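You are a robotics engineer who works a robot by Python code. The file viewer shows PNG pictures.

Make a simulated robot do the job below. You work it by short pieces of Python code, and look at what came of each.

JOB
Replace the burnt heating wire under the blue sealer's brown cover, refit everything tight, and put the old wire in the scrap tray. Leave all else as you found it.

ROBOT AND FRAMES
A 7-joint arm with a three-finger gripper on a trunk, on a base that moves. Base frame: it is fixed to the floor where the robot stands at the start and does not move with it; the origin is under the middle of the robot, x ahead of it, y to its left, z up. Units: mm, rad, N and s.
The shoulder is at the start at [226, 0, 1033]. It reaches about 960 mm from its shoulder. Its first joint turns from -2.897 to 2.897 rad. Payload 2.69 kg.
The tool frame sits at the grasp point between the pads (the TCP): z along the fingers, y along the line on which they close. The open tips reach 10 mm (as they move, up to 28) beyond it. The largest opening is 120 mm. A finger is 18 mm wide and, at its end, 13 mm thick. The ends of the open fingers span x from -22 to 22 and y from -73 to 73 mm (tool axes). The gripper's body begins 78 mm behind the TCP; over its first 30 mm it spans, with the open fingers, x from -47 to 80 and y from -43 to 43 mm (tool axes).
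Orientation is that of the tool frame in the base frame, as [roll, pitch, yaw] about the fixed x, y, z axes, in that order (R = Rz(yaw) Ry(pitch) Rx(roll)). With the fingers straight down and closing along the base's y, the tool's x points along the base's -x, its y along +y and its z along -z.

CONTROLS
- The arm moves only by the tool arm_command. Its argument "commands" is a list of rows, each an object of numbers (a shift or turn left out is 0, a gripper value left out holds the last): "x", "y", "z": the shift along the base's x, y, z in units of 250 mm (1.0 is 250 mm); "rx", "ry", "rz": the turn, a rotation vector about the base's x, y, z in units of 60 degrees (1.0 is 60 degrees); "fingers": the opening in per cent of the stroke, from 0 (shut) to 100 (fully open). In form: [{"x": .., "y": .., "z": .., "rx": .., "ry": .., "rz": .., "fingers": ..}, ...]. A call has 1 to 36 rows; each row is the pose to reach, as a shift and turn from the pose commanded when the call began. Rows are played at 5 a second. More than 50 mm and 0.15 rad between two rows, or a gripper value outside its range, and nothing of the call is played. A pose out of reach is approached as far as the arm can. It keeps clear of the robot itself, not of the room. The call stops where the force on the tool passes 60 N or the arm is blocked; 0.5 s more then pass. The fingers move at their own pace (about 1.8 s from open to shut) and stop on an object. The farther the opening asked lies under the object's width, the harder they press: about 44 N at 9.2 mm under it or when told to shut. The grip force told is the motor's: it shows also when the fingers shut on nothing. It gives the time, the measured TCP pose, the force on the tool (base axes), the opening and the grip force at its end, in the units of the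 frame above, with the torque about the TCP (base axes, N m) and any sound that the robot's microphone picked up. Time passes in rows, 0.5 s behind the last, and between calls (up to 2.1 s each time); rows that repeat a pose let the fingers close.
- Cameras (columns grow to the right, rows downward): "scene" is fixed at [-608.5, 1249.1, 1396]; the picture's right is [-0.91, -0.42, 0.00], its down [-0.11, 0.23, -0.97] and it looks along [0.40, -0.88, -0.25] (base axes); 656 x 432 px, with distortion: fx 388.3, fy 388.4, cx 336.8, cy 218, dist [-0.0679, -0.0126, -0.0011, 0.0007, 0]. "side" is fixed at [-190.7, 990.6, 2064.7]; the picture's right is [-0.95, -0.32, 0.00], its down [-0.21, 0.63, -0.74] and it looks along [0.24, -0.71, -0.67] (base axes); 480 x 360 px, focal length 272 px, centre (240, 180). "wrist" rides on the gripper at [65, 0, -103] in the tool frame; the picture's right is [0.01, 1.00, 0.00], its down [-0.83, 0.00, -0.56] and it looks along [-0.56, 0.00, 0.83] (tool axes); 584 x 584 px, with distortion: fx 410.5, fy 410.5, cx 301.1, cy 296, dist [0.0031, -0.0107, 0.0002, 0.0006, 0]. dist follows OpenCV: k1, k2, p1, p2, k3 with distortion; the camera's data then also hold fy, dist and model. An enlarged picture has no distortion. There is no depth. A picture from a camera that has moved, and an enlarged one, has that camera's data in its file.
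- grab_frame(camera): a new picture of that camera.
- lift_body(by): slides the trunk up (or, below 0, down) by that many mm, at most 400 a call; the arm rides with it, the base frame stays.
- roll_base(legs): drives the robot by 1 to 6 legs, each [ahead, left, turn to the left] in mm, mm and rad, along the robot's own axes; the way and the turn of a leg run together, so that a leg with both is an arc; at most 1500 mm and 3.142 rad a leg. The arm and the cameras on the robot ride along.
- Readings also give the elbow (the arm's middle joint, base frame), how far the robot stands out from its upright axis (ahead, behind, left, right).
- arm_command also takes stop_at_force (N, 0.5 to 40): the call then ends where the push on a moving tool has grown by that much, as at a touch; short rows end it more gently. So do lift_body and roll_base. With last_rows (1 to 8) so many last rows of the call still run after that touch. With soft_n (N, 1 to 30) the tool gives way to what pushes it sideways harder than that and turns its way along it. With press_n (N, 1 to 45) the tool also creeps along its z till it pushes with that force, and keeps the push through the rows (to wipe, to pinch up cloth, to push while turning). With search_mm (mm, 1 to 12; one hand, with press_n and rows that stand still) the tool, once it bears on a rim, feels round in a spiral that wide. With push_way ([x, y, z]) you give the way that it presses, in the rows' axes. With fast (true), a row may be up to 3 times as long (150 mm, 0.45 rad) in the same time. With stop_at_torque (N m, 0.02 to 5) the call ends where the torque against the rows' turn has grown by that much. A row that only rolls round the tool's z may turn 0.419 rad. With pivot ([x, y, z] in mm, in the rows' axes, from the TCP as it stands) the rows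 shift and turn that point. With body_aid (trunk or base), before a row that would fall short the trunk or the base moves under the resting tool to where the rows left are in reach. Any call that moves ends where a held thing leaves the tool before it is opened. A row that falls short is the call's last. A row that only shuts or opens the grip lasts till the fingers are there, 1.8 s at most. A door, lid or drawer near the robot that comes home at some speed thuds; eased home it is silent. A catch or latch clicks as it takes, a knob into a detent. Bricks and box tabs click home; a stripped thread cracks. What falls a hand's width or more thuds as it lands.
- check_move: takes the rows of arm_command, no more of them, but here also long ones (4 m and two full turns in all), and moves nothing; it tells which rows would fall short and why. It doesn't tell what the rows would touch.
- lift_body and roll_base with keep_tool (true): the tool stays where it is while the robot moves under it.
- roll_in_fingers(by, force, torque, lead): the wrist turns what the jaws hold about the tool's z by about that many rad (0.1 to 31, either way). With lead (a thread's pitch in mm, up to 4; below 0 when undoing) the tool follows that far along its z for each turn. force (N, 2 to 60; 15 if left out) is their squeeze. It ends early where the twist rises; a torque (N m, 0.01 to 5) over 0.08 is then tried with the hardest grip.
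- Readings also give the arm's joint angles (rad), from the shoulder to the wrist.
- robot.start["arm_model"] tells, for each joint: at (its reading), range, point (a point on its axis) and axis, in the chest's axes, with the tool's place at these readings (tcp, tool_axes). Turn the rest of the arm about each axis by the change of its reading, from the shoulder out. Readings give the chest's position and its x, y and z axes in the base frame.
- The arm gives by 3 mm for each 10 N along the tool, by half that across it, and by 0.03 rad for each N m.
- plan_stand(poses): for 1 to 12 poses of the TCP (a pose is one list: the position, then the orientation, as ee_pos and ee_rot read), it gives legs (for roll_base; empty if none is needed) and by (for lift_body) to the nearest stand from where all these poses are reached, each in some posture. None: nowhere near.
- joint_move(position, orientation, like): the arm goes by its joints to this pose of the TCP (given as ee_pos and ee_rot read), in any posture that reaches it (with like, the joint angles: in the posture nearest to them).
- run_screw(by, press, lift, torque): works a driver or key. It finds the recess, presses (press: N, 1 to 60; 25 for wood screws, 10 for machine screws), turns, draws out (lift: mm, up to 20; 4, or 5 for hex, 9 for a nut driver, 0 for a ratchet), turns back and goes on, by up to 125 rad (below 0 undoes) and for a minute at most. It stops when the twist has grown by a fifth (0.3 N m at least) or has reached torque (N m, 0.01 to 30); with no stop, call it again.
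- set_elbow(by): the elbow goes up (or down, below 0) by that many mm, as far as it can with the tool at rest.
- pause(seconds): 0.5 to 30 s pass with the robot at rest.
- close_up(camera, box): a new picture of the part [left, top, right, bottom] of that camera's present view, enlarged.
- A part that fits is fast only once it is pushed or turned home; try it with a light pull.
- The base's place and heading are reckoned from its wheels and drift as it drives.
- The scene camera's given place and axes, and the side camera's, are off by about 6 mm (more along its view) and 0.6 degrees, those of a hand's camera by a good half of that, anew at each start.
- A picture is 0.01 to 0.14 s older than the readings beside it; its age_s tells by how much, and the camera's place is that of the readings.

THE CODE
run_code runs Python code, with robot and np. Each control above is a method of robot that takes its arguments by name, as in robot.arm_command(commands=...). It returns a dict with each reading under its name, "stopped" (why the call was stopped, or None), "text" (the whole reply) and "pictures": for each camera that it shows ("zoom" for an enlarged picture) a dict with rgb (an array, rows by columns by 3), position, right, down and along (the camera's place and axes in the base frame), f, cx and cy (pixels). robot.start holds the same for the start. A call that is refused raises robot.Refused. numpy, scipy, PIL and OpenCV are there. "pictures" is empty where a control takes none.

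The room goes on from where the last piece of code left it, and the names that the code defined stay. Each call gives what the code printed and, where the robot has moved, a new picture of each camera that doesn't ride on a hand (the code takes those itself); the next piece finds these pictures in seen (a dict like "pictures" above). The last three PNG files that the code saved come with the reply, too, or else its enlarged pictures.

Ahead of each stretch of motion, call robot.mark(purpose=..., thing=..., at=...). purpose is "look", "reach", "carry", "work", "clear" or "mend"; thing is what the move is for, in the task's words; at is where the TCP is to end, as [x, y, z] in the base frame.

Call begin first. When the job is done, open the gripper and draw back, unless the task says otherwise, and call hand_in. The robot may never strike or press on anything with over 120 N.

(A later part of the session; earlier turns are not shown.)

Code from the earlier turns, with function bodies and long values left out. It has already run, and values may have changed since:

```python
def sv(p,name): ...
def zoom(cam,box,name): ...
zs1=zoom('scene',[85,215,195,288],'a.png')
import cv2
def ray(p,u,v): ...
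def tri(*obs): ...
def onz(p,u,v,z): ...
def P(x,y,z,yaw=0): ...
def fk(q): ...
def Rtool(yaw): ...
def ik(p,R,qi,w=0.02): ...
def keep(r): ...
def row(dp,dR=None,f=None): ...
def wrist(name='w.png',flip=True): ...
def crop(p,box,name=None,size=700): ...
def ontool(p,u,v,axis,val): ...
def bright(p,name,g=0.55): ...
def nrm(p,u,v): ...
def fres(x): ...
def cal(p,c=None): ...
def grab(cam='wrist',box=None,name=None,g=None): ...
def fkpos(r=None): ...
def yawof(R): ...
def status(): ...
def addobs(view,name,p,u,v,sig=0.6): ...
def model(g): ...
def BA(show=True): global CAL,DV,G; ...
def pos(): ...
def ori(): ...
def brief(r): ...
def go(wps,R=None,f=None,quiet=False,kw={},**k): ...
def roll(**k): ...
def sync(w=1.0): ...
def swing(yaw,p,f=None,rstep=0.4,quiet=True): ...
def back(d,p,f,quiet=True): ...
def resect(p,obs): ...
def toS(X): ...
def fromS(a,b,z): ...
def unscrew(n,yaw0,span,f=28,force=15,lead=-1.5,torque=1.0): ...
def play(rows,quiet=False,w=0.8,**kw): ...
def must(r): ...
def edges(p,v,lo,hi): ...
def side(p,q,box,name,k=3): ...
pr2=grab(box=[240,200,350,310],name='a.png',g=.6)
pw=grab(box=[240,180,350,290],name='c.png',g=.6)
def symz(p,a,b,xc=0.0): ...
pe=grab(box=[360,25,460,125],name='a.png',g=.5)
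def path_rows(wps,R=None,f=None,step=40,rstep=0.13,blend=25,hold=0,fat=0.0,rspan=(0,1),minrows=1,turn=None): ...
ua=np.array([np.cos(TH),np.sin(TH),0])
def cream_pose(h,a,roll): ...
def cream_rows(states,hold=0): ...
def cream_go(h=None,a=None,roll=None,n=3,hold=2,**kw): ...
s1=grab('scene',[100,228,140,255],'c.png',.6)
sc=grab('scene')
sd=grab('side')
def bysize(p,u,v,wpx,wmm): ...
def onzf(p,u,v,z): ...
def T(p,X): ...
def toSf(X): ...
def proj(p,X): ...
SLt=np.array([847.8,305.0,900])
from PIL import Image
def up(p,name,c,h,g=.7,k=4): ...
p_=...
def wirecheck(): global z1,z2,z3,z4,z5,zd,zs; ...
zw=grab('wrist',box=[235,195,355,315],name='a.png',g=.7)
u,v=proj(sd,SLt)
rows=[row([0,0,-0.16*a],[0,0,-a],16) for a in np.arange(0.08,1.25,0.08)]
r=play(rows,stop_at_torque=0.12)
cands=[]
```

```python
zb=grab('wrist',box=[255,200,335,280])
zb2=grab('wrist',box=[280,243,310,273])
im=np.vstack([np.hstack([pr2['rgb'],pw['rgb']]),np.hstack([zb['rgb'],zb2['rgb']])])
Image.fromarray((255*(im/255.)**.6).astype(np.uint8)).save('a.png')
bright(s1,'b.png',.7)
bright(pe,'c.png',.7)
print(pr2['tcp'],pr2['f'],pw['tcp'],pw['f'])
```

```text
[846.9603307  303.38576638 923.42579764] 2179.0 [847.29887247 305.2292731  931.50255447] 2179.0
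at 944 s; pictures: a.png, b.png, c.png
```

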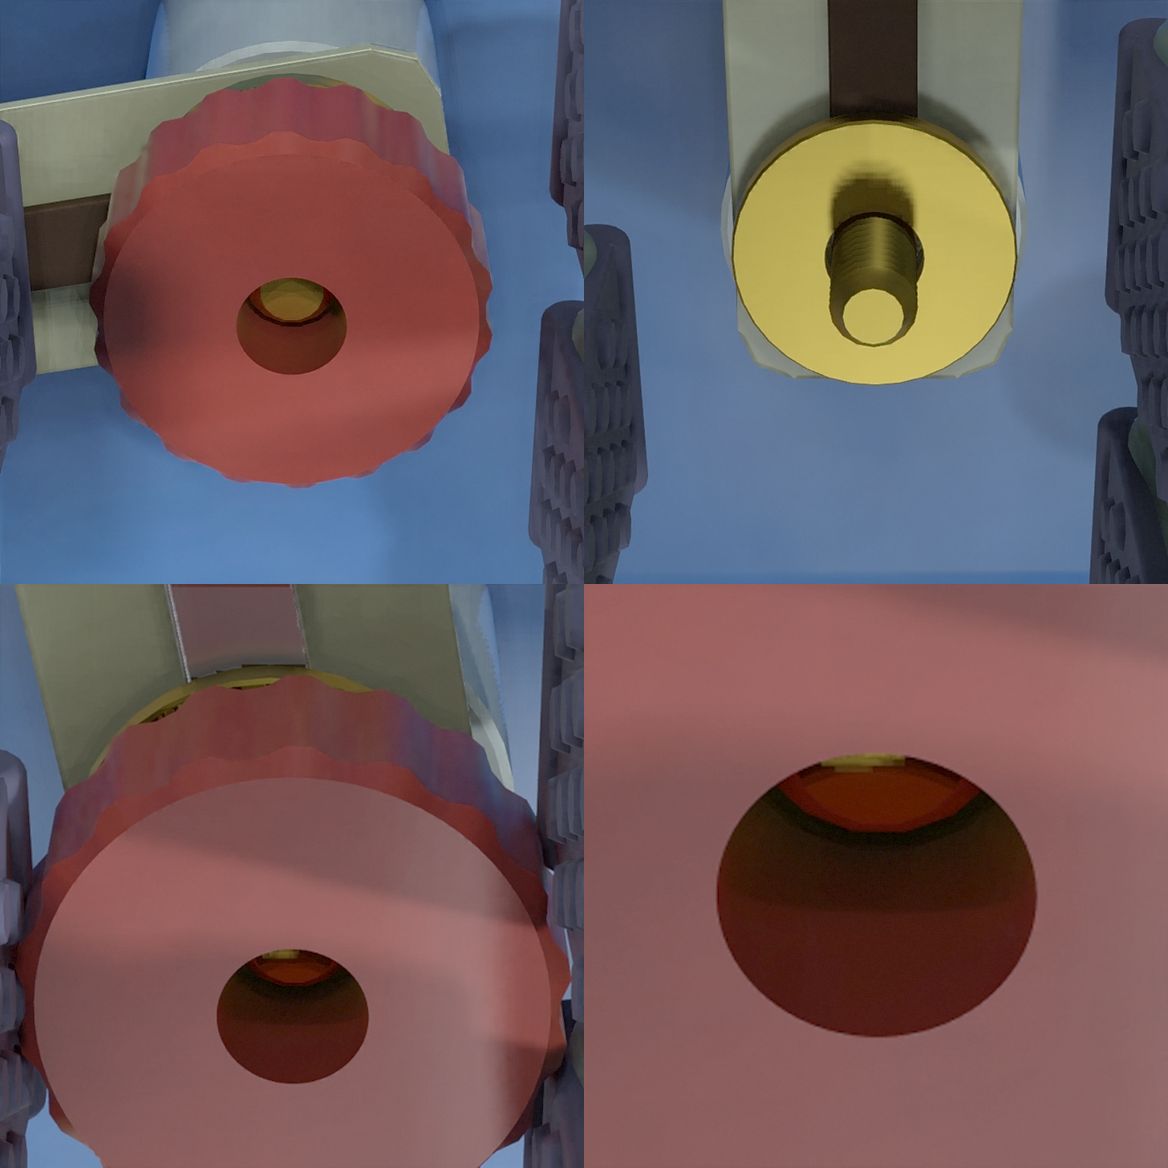

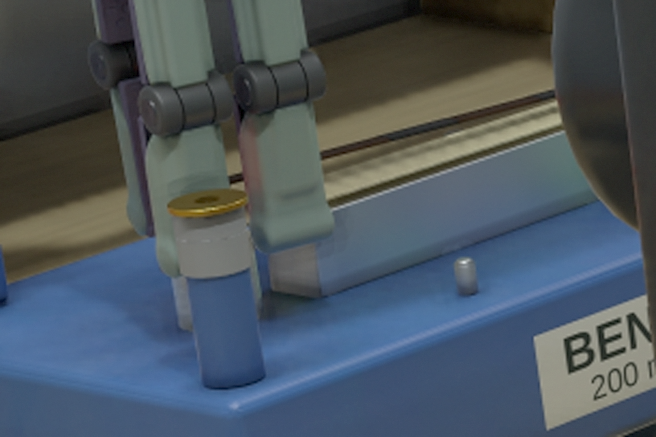

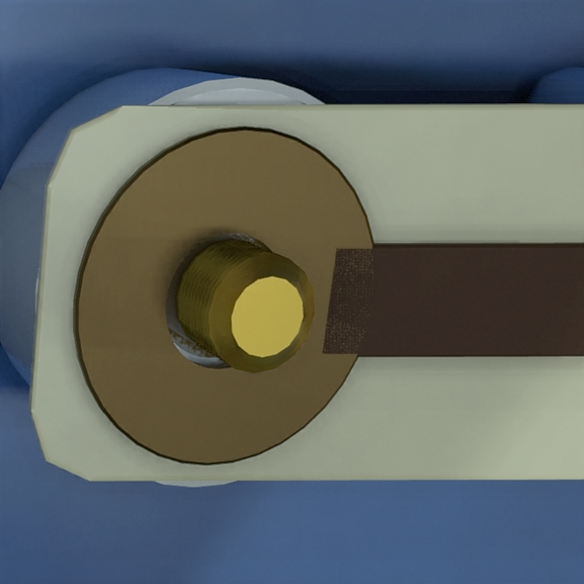

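```python
r=must(play([row([0,0,0],None,10)]*2))
rows=[row([0,0,0.16*a],[0,0,a],10) for a in np.arange(0.05,0.51,0.05)]
r=play(rows,stop_at_torque=0.7)
print(r['joint angles'])
zt2=grab('wrist',box=[235,195,355,315],name='a.png',g=.7)
```

```text
ee [847.8, 304.4, 924.8] cam [848.3, 305.4, 926.2] est [848.0, 304.5, 925.2] yaw 1.467 tilt [0.004, -0.006] F [-1.2, 0.0, 0.1] T [0.05, 0.01, -0.09] w 23.8 gf 42.1 elb [634.0, 58.0, 1008.0] t 944.5 stop None
  > mean force: [0.04, 0.59, 0.23]
ee [847.5, 304.7, 924.8] cam [847.6, 305.1, 925.6] est [848.0, 304.6, 925.2] yaw 1.959 tilt [0.003, -0.0] F [-0.7, 3.3, -0.6] T [0.04, 0.07, -0.34] w 23.8 gf 42.1 elb [600.0, 46.0, 1092.0] t 946.9 stop None
[1.353, 1.749, -1.262, 2.121, 1.885, -1.733, -1.061]
at 947 s; pictures: scene, side, a.png
```

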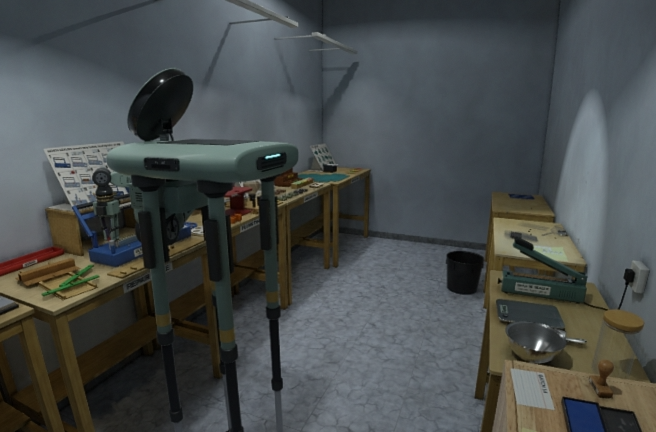

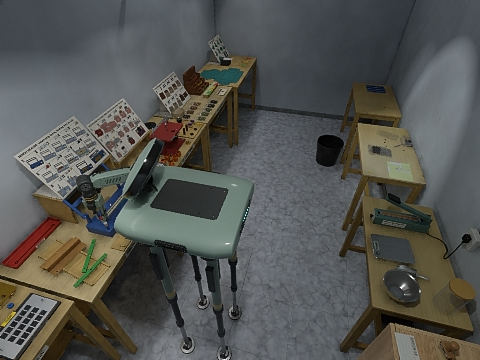

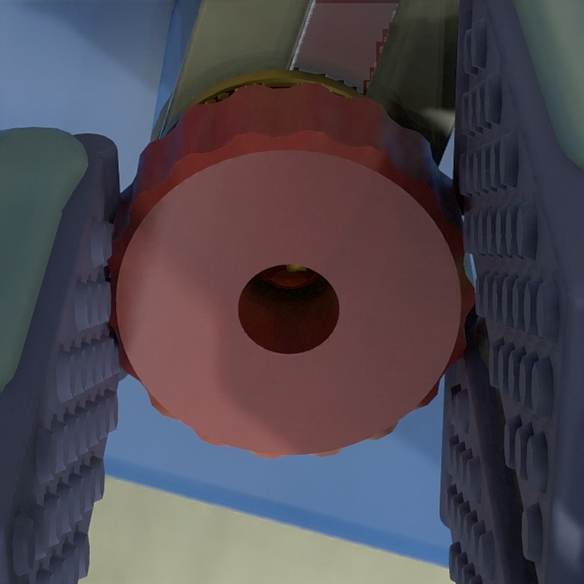

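```python
def samebox(p_old,cam):
    return None
u,v=proj(sc,SLt)
zs=grab('scene',box=[u-30,v-22,u+60,v+38])
def cropw(p,X,hw,hh,scale):
    c=proj(p,X); dep=(np.array(X)-p['position'])@np.array(p['along']); s=p['f']/dep
    Mx=np.array([[s/scale,0,c[0]-hw*s],[0,s/scale,c[1]-hh*s]])
    return cv2.warpAffine(p['rgb'],Mx,(int(2*hw*scale),int(2*hh*scale)),flags=cv2.INTER_CUBIC|cv2.WARP_INVERSE_MAP)
Xc=fromS(0,100,882)
im=np.vstack([cropw(zs1,Xc,70,32,8),cropw(zs,Xc,70,32,8),cropw(p_,Xc,70,32,8)])
Image.fromarray((255*(im/255.)**.7).astype(np.uint8)).save('a.png')
```

```text
at 947 s; pictures: a.png
```

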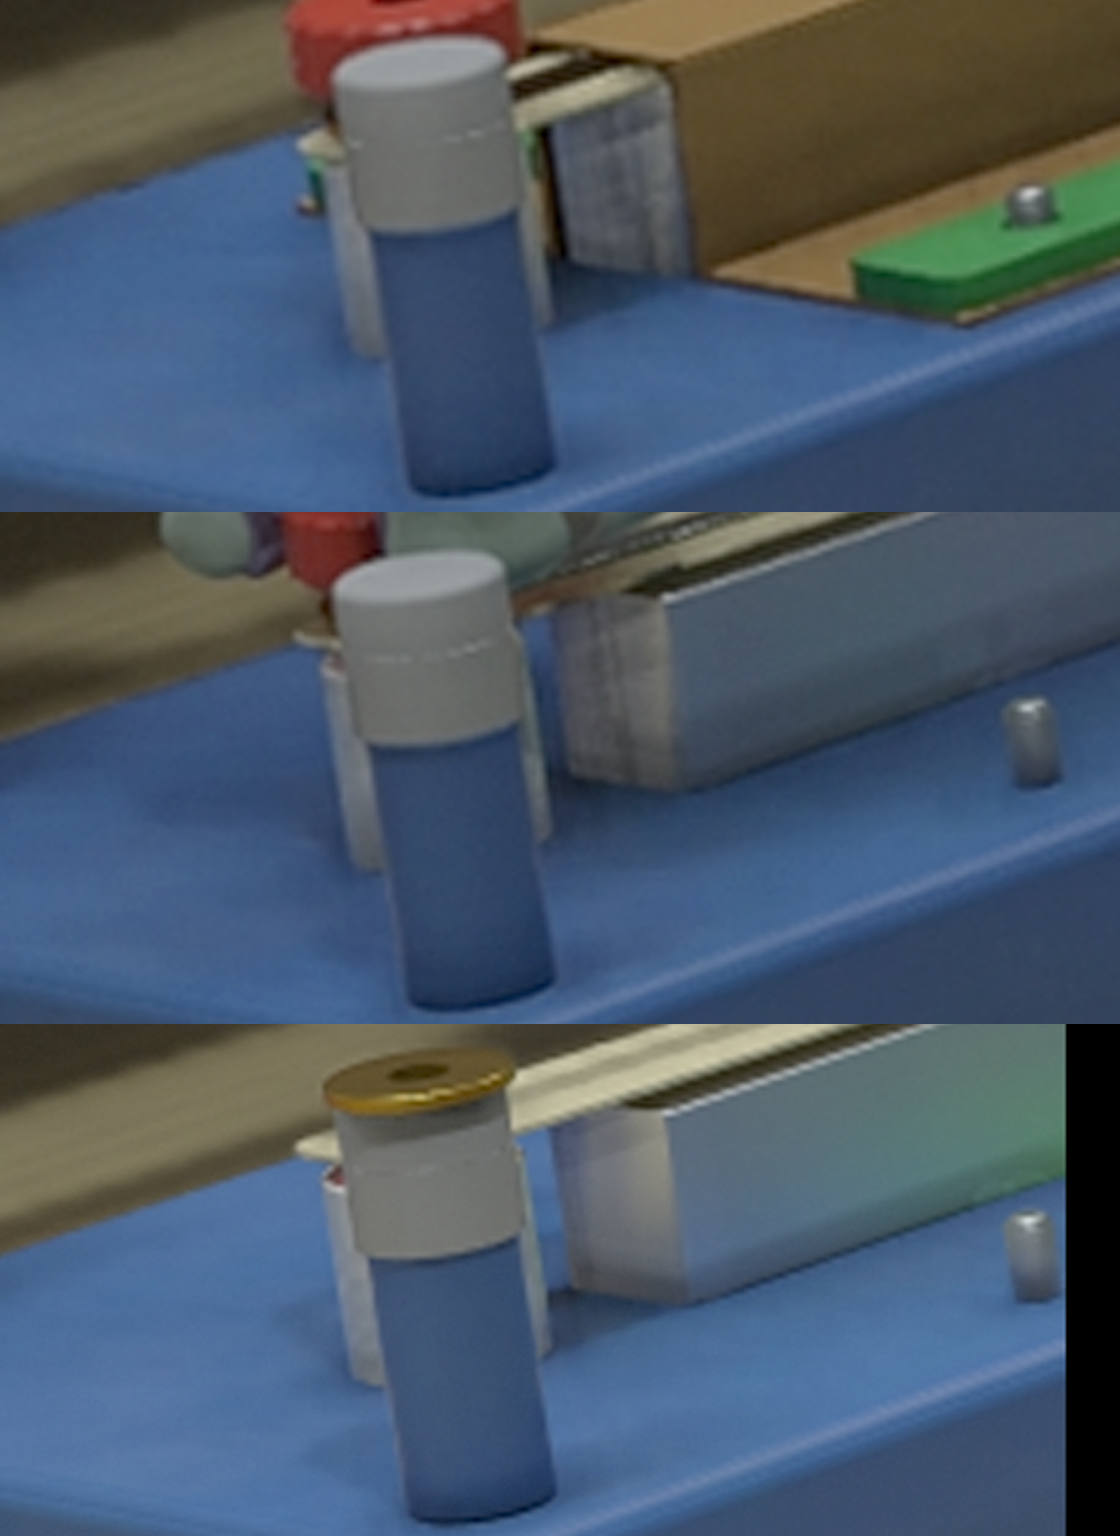

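```python
names=[k_ for k_,v_ in globals().items() if isinstance(v_,dict) and 'rgb' in v_ and 'position' in v_]
print([(n_,np.round(globals()[n_]['position']).astype(int).tolist(),int(globals()[n_]['f'])) for n_ in names if n_[:2] in ('pq','wq','s1','s2','sb','sf','sl','fz','zc','pw','wr','gr')])
def sheet(ps,name,g=.6,cols=3,sz=480):
    ims=[cv2.resize(p['rgb'],(sz,int(sz*p['rgb'].shape[0]/p['rgb'].shape[1])),interpolation=cv2.INTER_AREA) for p in ps]
    ims=[np.pad(i,((0,sz-i.shape[0]),(0,0),(0,0))) for i in ims]
    while len(ims)%cols: ims.append(np.zeros_like(ims[0]))
    im=np.vstack([np.hstack(ims[i:i+cols]) for i in range(0,len(ims),cols)])
    Image.fromarray((255*(im/255.)**g).astype(np.uint8)).save(name)
sheet([globals()[n_] for n_ in ['pq4e','pq5e','pq6','pq7','wq2','z5']],'a.png')
sheet([globals()[n_] for n_ in ['pc1','pw2','pw3','pw6','zs_','pwr']],'b.png')
```

```text
[('pw', [850, 241, 1030], 2179), ('pw2', [850, 241, 1030], 3421), ('pw3', [912, 308, 1023], 2179), ('pw4', [912, 307, 1014], 2179), ('pw5', [912, 307, 1014], 2179), ('pw6', [914, 308, 1034], 1598), ('pwl', [860, 339, 1036], 1844), ('wr', [799, 49, 1041], 410), ('pwr', [754, 14, 1040], 1844), ('wq', [859, 118, 1033], 410), ('pq', [860, 116, 1024], 2179), ('pq2', [860, 113, 1014], 2179), ('pq3', [859, 114, 1013], 2179), ('pq4', [859, 114, 1012], 2179), ('pq4e', [859, 114, 1012], 2660), ('pq5', [859, 114, 1014], 2179), ('pq5e', [859, 114, 1014], 2660), ('pq6', [858, 114, 1015], 2179), ('pq7', [860, 114, 1013], 2179), ('s1', [-608, 1249, 1396], 5290), ('wq2', [859, 114, 1012], 410)]
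at 947 s; pictures: a.png, b.png
```

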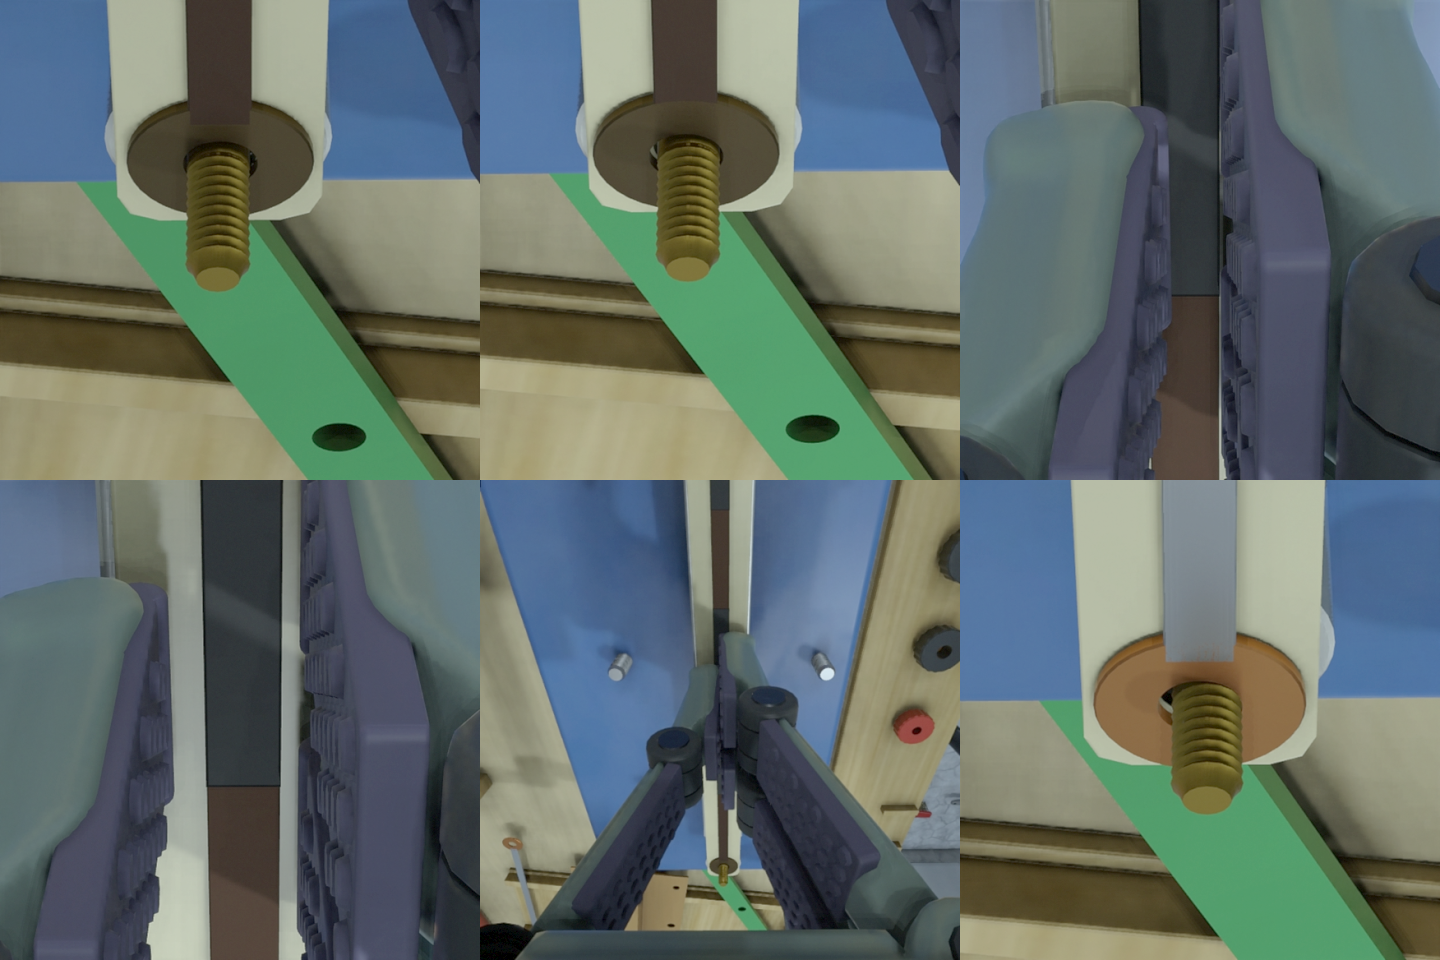

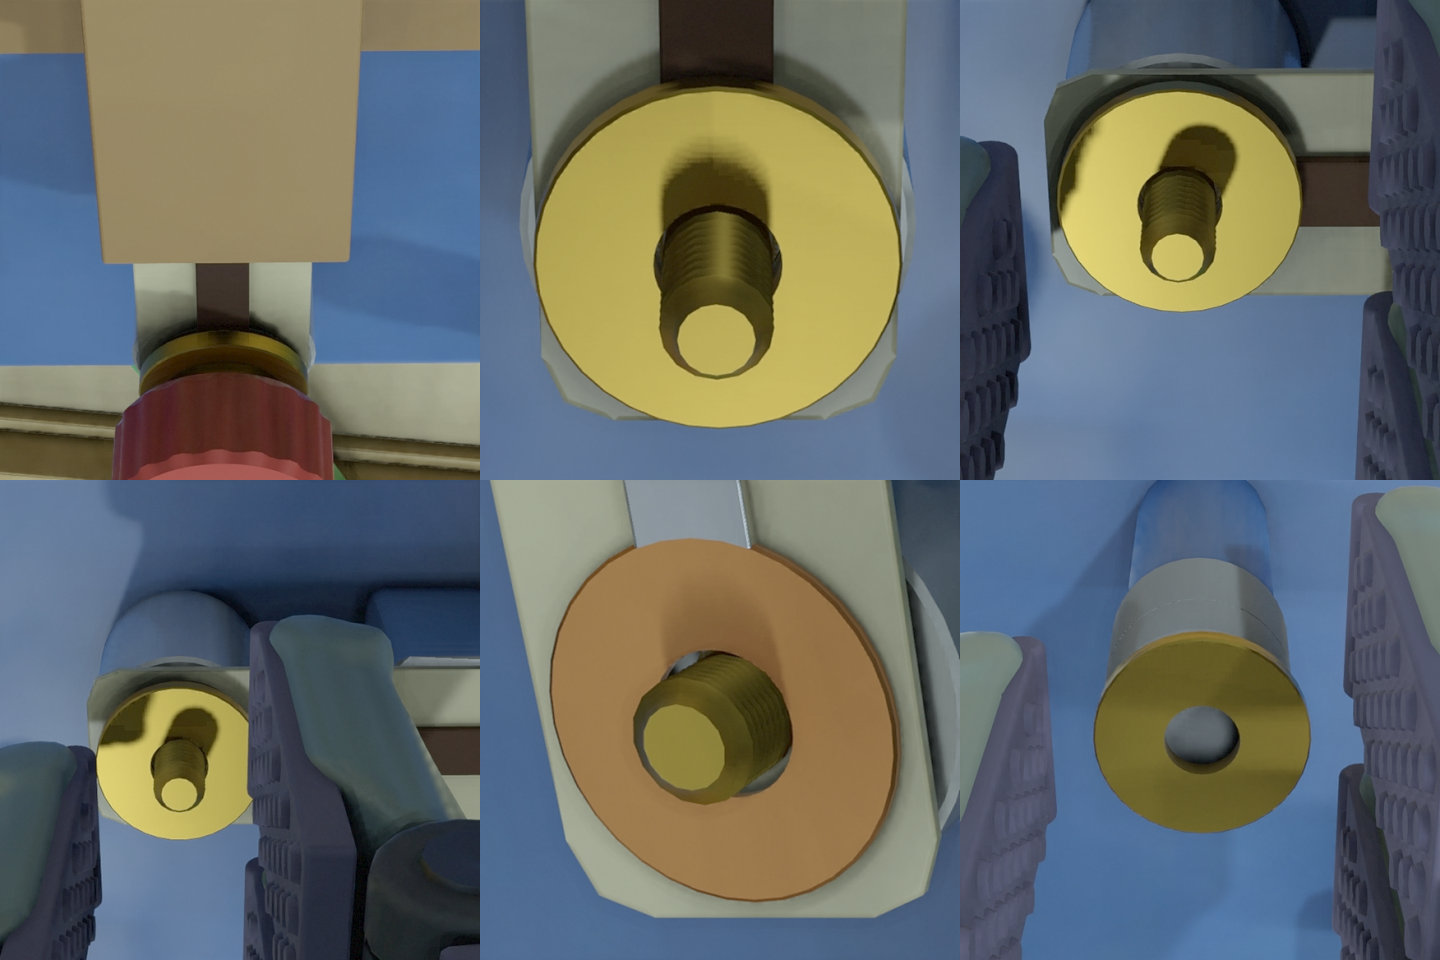

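```python
robot.mark(purpose='mend',thing='loosen the left red nut to seat the cream strip',at=pos().round().tolist())
rows=[row([0,0,0.16*a],[0,0,a],10) for a in np.arange(0.1,1.41,0.1)]
r=play(rows,stop_at_torque=0.7)
print(r['joint angles'])
zt2=grab('wrist',box=[235,185,355,305],name='a.png',g=.7)
def sceneL(name='b.png',ref=True):
    u,v=proj(sc,SLt); z_=grab('scene',box=[u-20,v-18,u+52,v+30])
    Xc=fromS(0,100,882)
    im=np.vstack([cropw(zs1,Xc,70,26,8),cropw(z_,Xc,70,26,8)])
    Image.fromarray((255*(im/255.)**.7).astype(np.uint8)).save(name); return z_
zs=sceneL()
```

```text
ee [848.6, 306.0, 925.9] cam [846.7, 305.9, 926.1] est [847.9, 305.7, 925.9] yaw -2.914 tilt [0.0, 0.006] F [-5.8, 4.4, 0.3] T [-0.02, 0.01, -0.02] w 23.4 gf 41.9 elb [601.0, 52.0, 1094.0] t 950.0 stop None
[1.356, 1.744, -1.265, 2.119, 1.887, -1.73, -2.478]
at 950 s; pictures: scene, side, a.png, b.png
```

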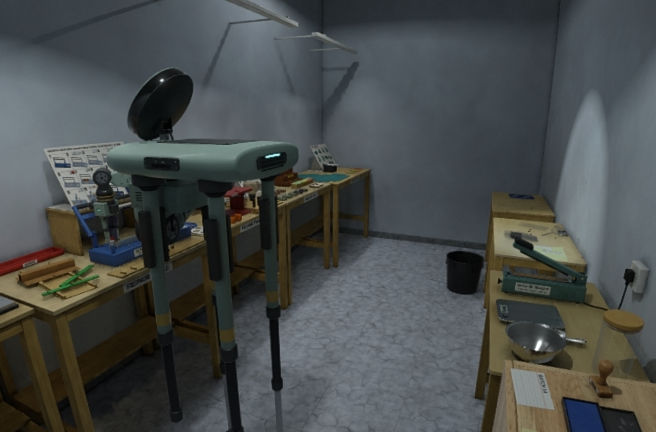

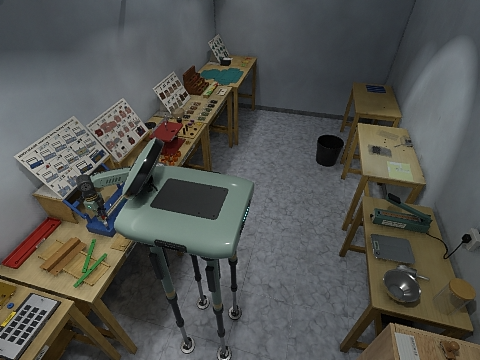

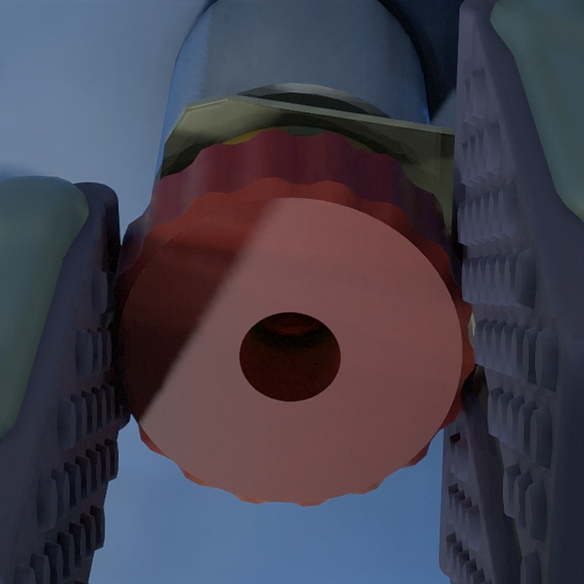

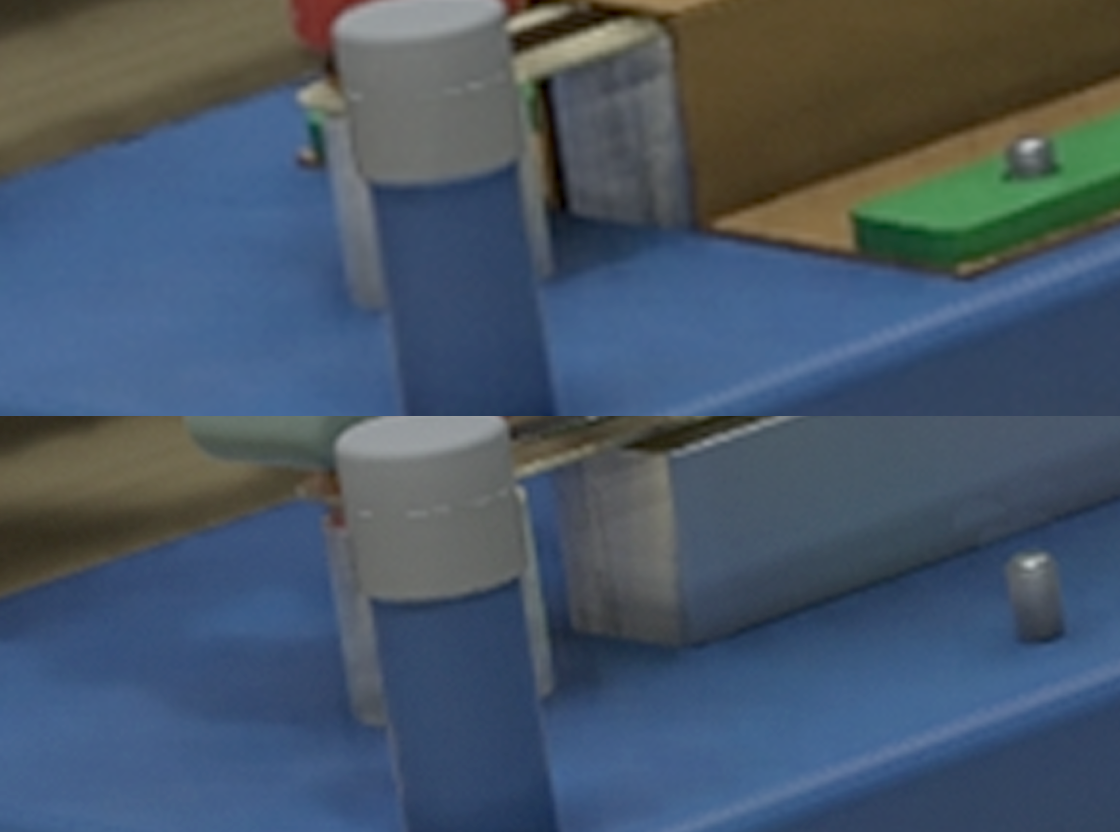

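```python
must(play([row([0,0,0],None,29)]*2,quiet=True))
tg=fromS(0.8,85,925)
robot.mark(purpose='mend',thing='press the cream strip flat on its bar',at=fromS(0,85,914).round().tolist())
p0=pos()
rows=path_rows([p0+[0,0,19],fromS(0.8,85,945),tg],Rtool(1.637),f=None,step=12,rstep=0.145,blend=12,rspan=(0.15,0.8),turn=-1)
for i,r_ in enumerate(rows):
    if i>=len(rows)*0.4: r_['fingers']=7.5
print(len(rows))
r=play(rows+[rows[-1]])
pL=grab('wrist',name='a.png',g=.7)
zs=sceneL()
```

```text
24
ee [850.2, 263.0, 927.4] cam [851.6, 263.9, 924.7] est [850.9, 264.0, 925.8] yaw 1.636 tilt [0.002, -0.002] F [1.0, 0.8, 1.0] T [0.01, -0.02, 0.0] w 9.1 gf 0.1 elb [557.0, 50.0, 1145.0] t 956.7 stop None
at 957 s; pictures: scene, side, a.png, b.png
```

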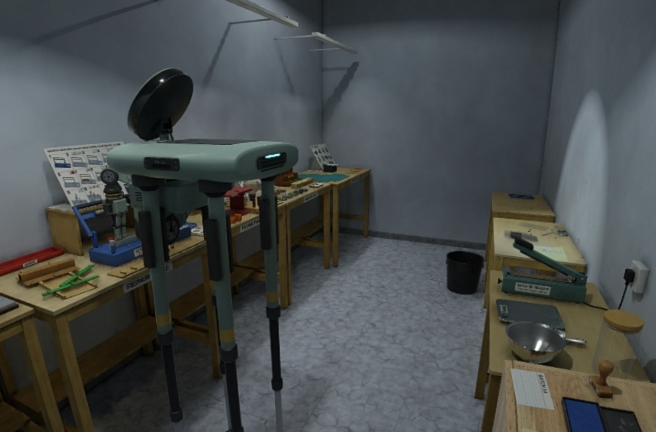

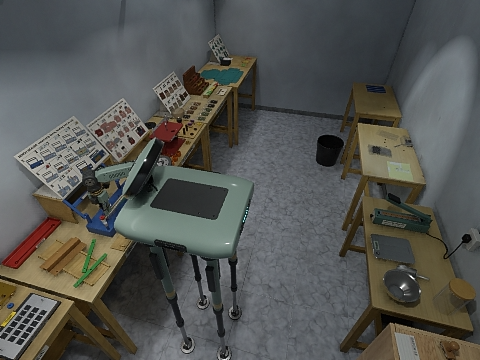

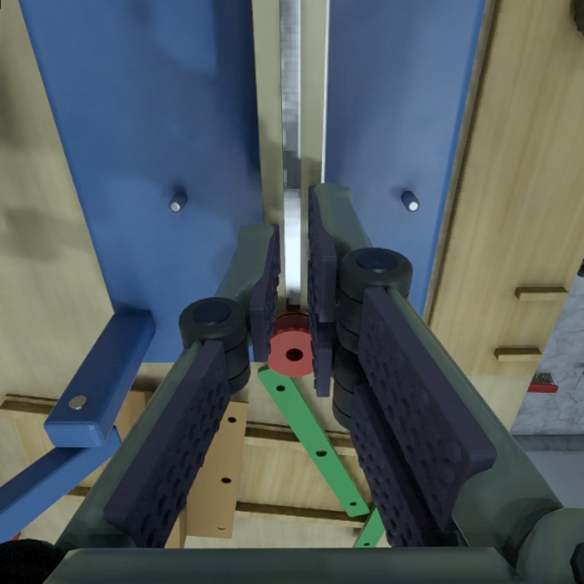

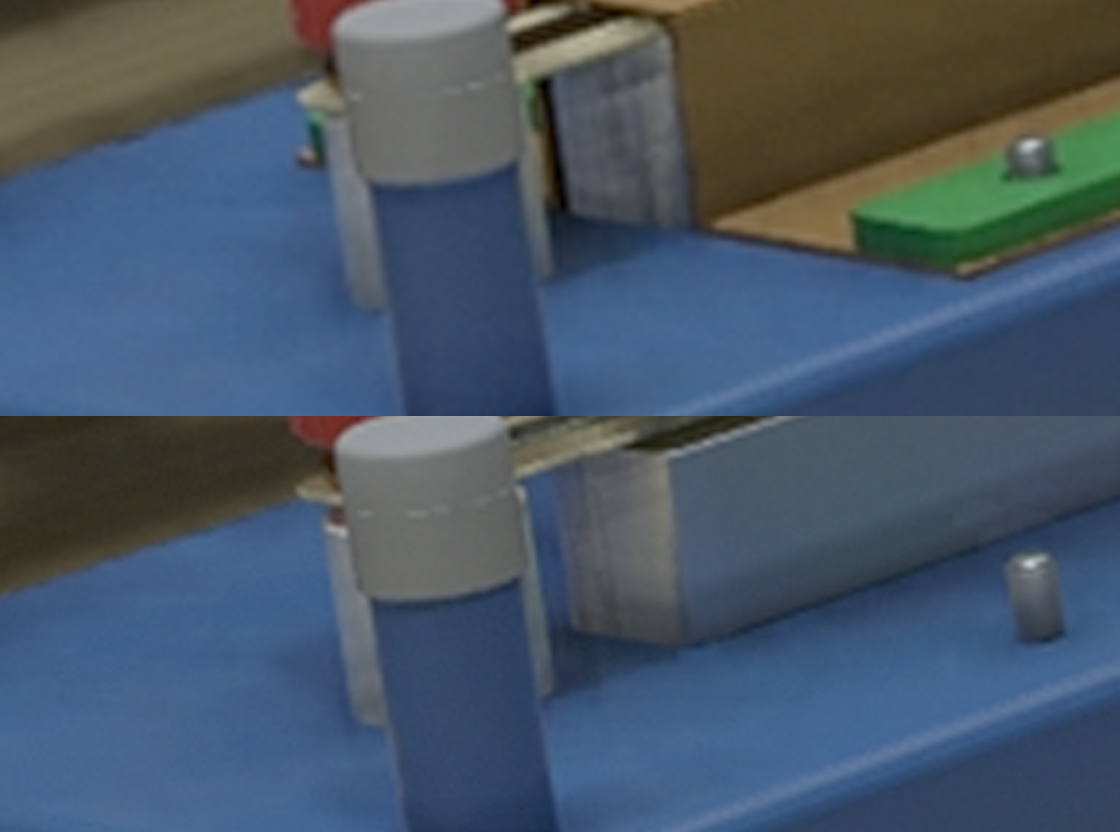

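```python
zc0=grab('wrist',box=[232,60,352,180])
rows=[row([0,0,-k]) for k in list(np.arange(3,8,2.5))+list(np.arange(8,18,1.0))]
r=play(rows,stop_at_force=8)
zc1=grab('wrist',box=[232,60,352,180])
sheet([zc0,zc1],'a.png',cols=2,sz=584)
zs=sceneL()
```

```text
ee [850.9, 262.9, 916.5] cam [851.3, 264.1, 916.9] est [851.3, 264.0, 916.8] yaw 1.635 tilt [0.002, -0.001] F [0.1, 0.2, 1.8] T [0.02, -0.02, 0.02] w 9.1 gf 0.1 elb [561.0, 50.0, 1142.0] t 959.0 stop stopped in row 9: the force on the tool changed by as much as was asked; the commanded pose now lies on the row's line, as far along as the tool got
  > stopped in row 9: the force on the tool changed by as much as was asked; the commanded pose now lies on the row's line, as far along as the tool got
at 959 s; pictures: scene, side, a.png, b.png
```

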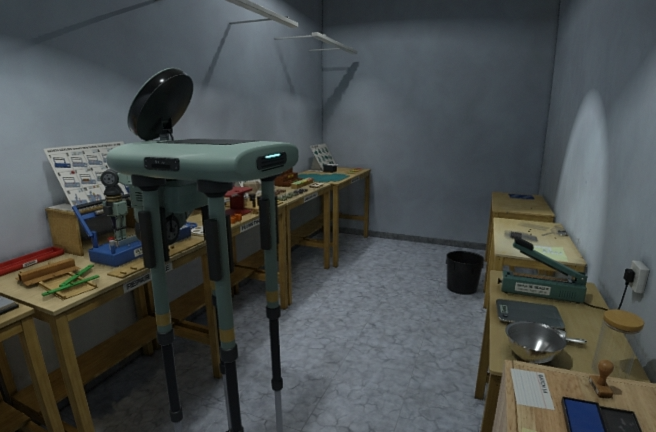

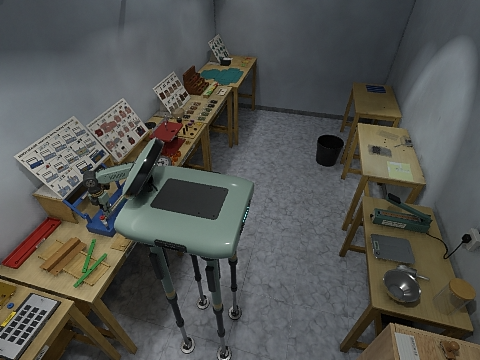

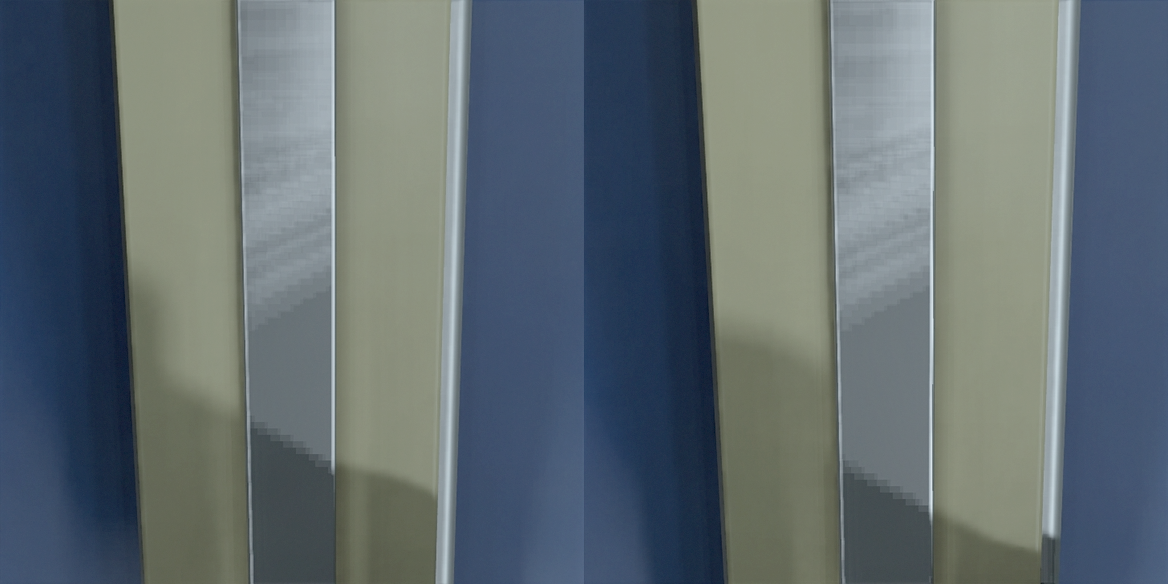

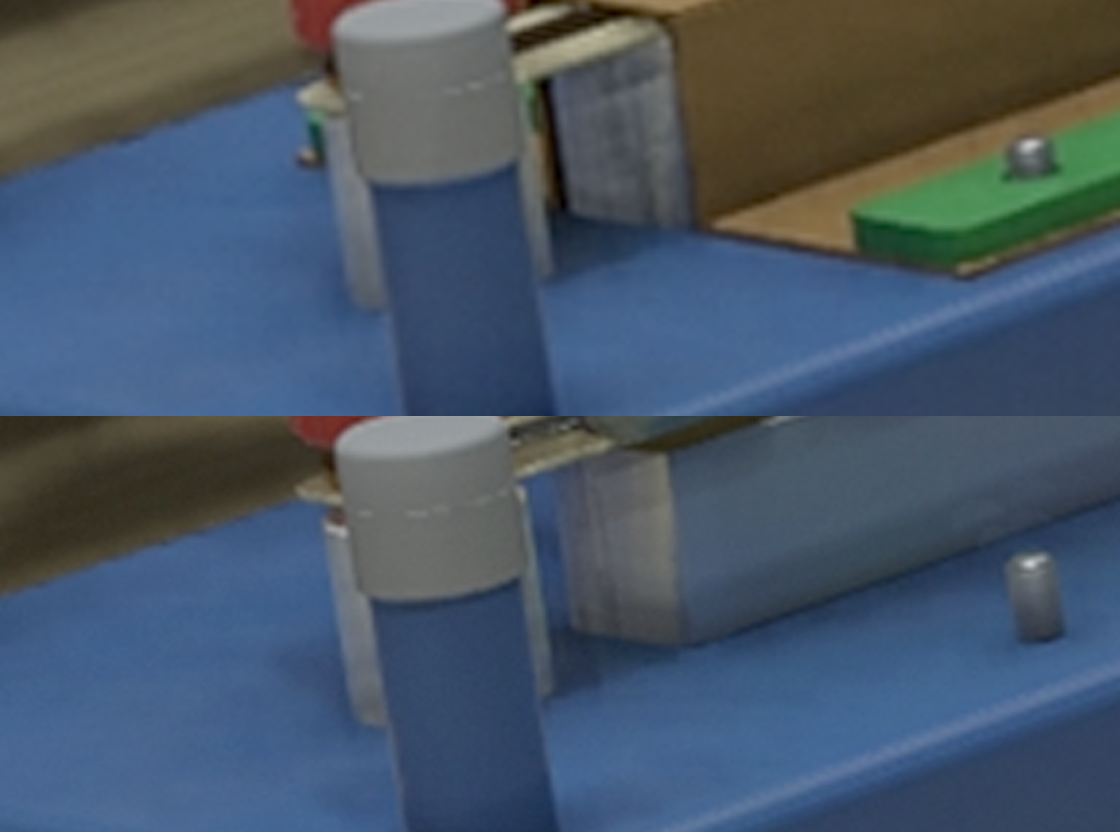

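```python
rows=[row([0,0,-1.5]),row(-0.7*ua+[0,0,-1.5]),row(-1.4*ua+[0,0,-1.5]),row(-2.0*ua+[0,0,-1.5]),row(-2.0*ua+[0,0,-1.5]),row(-2.0*ua+[0,0,-1.5])]
r=play(rows)
zc2=grab('wrist',box=[232,60,352,180])
sheet([zc1,zc2],'a.png',cols=2,sz=584)
zs=sceneL()
```

```text
ee [849.4, 262.7, 916.6] cam [848.9, 262.1, 916.1] est [849.5, 263.1, 916.2] yaw 1.634 tilt [0.005, -0.001] F [2.7, 0.6, 4.8] T [0.07, -0.1, -0.04] w 9.1 gf 0.0 elb [556.0, 45.0, 1142.0] t 960.3 stop None
  > mean force: [1.78, 1.6, 5.45]
at 960 s; pictures: scene, side, a.png, b.png
```

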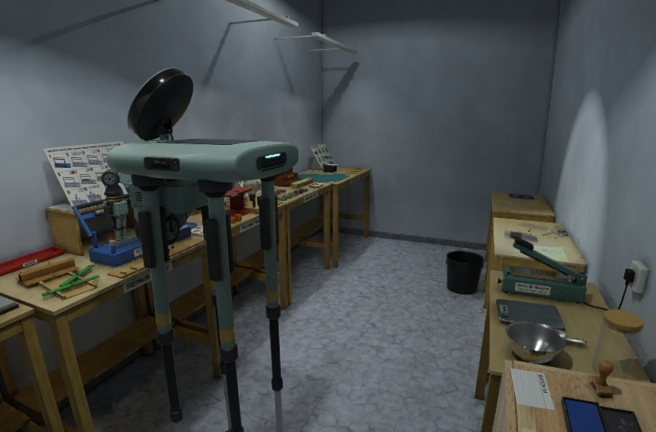

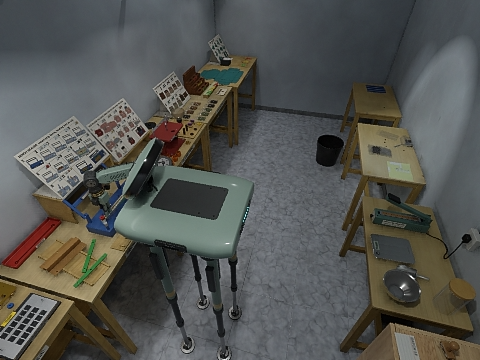

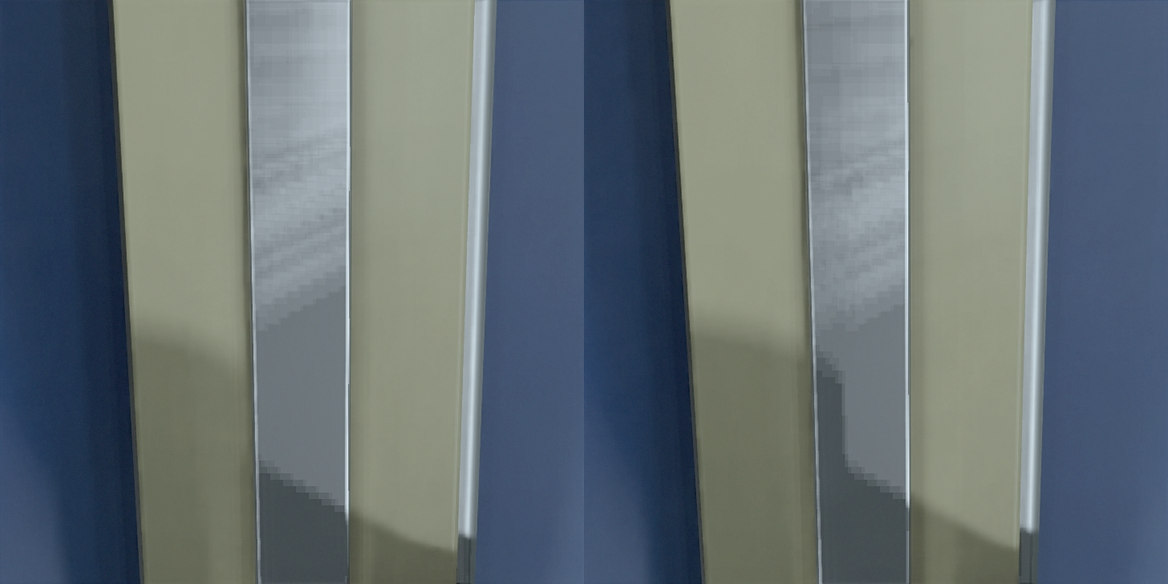

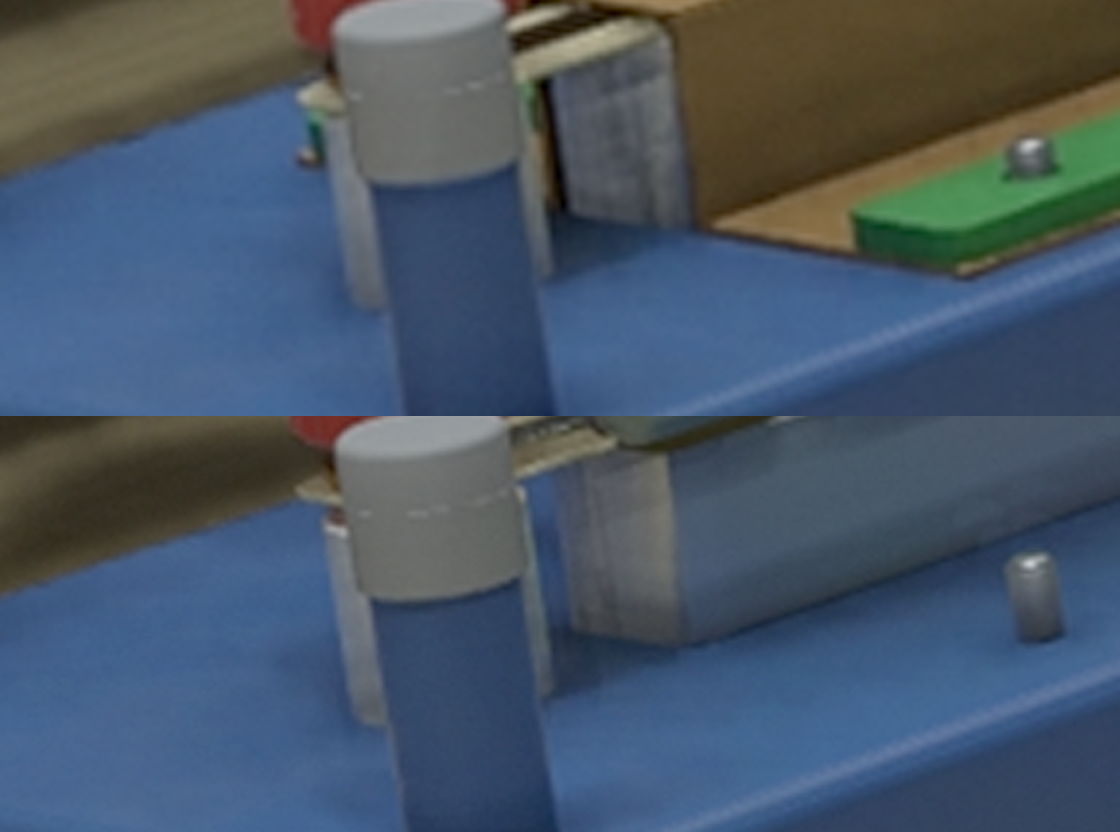

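```python
rows=[row(0.8*ua*min(1,k/2)+[0,0,-k]) for k in np.arange(1,9.1,1.0)]
rows+=[rows[-1]]*2
r=play(rows,stop_at_force=32)
zc3=grab('wrist',box=[232,60,352,180])
sheet([zc2,zc3],'a.png',cols=2,sz=584)
zs=sceneL()
```

```text
ee [849.9, 262.3, 913.6] cam [849.8, 264.1, 915.0] est [849.5, 262.9, 912.9] yaw 1.634 tilt [0.003, -0.006] F [-1.6, -4.8, 19.2] T [0.01, 0.04, 0.01] w 9.1 gf 0.0 elb [559.0, 49.0, 1137.0] t 962.7 stop None
  > mean force: [-1.25, -4.42, 19.15]
at 963 s; pictures: scene, side, a.png, b.png
```

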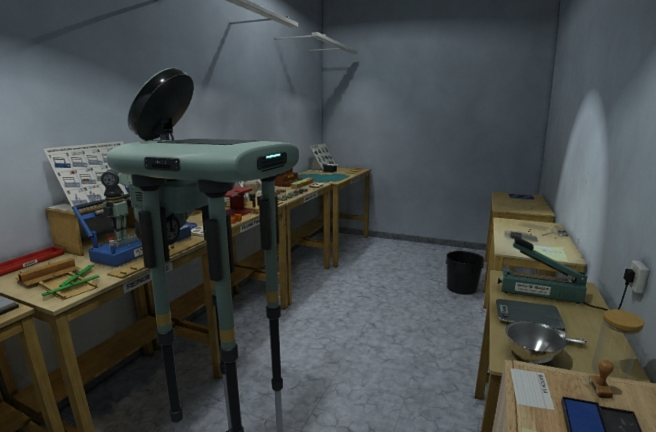

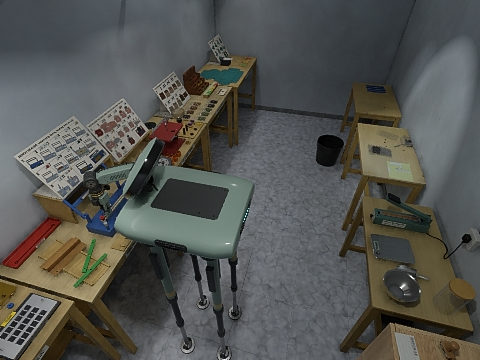

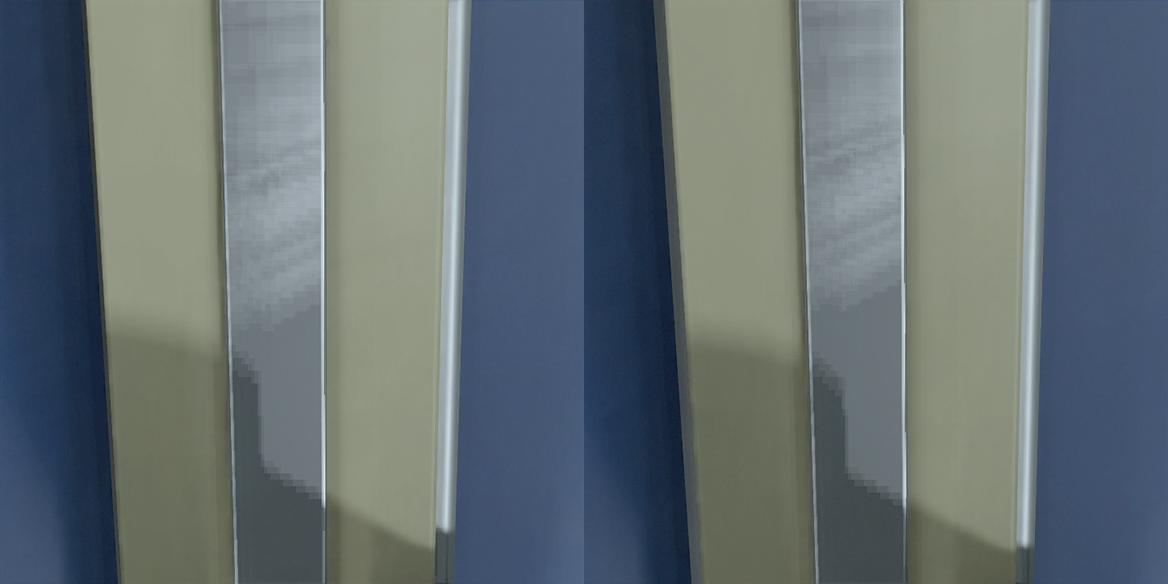

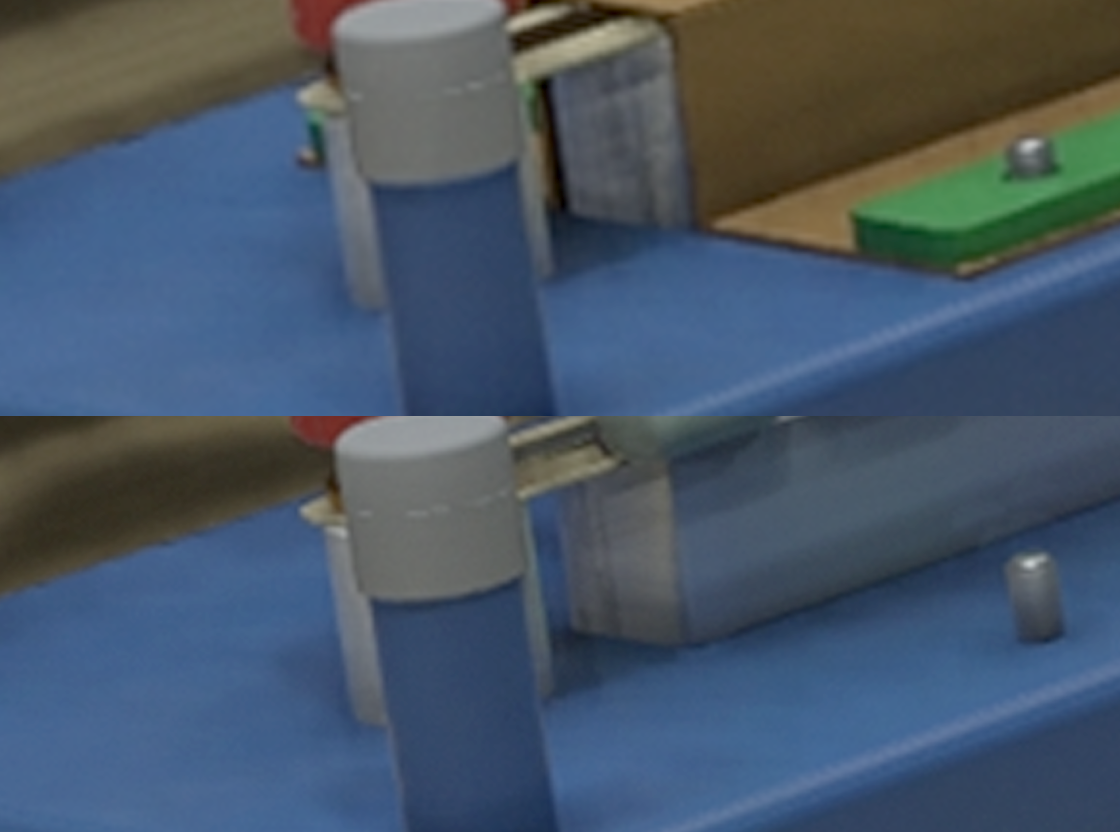

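```python
robot.mark(purpose='mend',thing='back to the left red nut',at=[849,305,925])
p0=pos()
rows=path_rows([p0+[0,0,33],[848.6,304.8,946],[848.6,304.8,940]],Rtool(1.637),f=29,step=12,blend=12,fat=0.3)
r=play(rows+[rows[-1]])
zw=grab('wrist',box=[235,175,355,295],name='a.png',g=.7)
zs=sceneL()
```

```text
ee [850.1, 305.0, 934.6] cam [849.5, 304.6, 933.2] est [849.6, 304.5, 935.2] yaw 1.635 tilt [-0.003, -0.0] F [-0.1, -0.5, -0.7] T [-0.03, 0.0, 0.01] w 35.4 gf 0.1 elb [585.0, 57.0, 1140.0] t 964.7 stop None
at 965 s; pictures: scene, side, a.png, b.png
```

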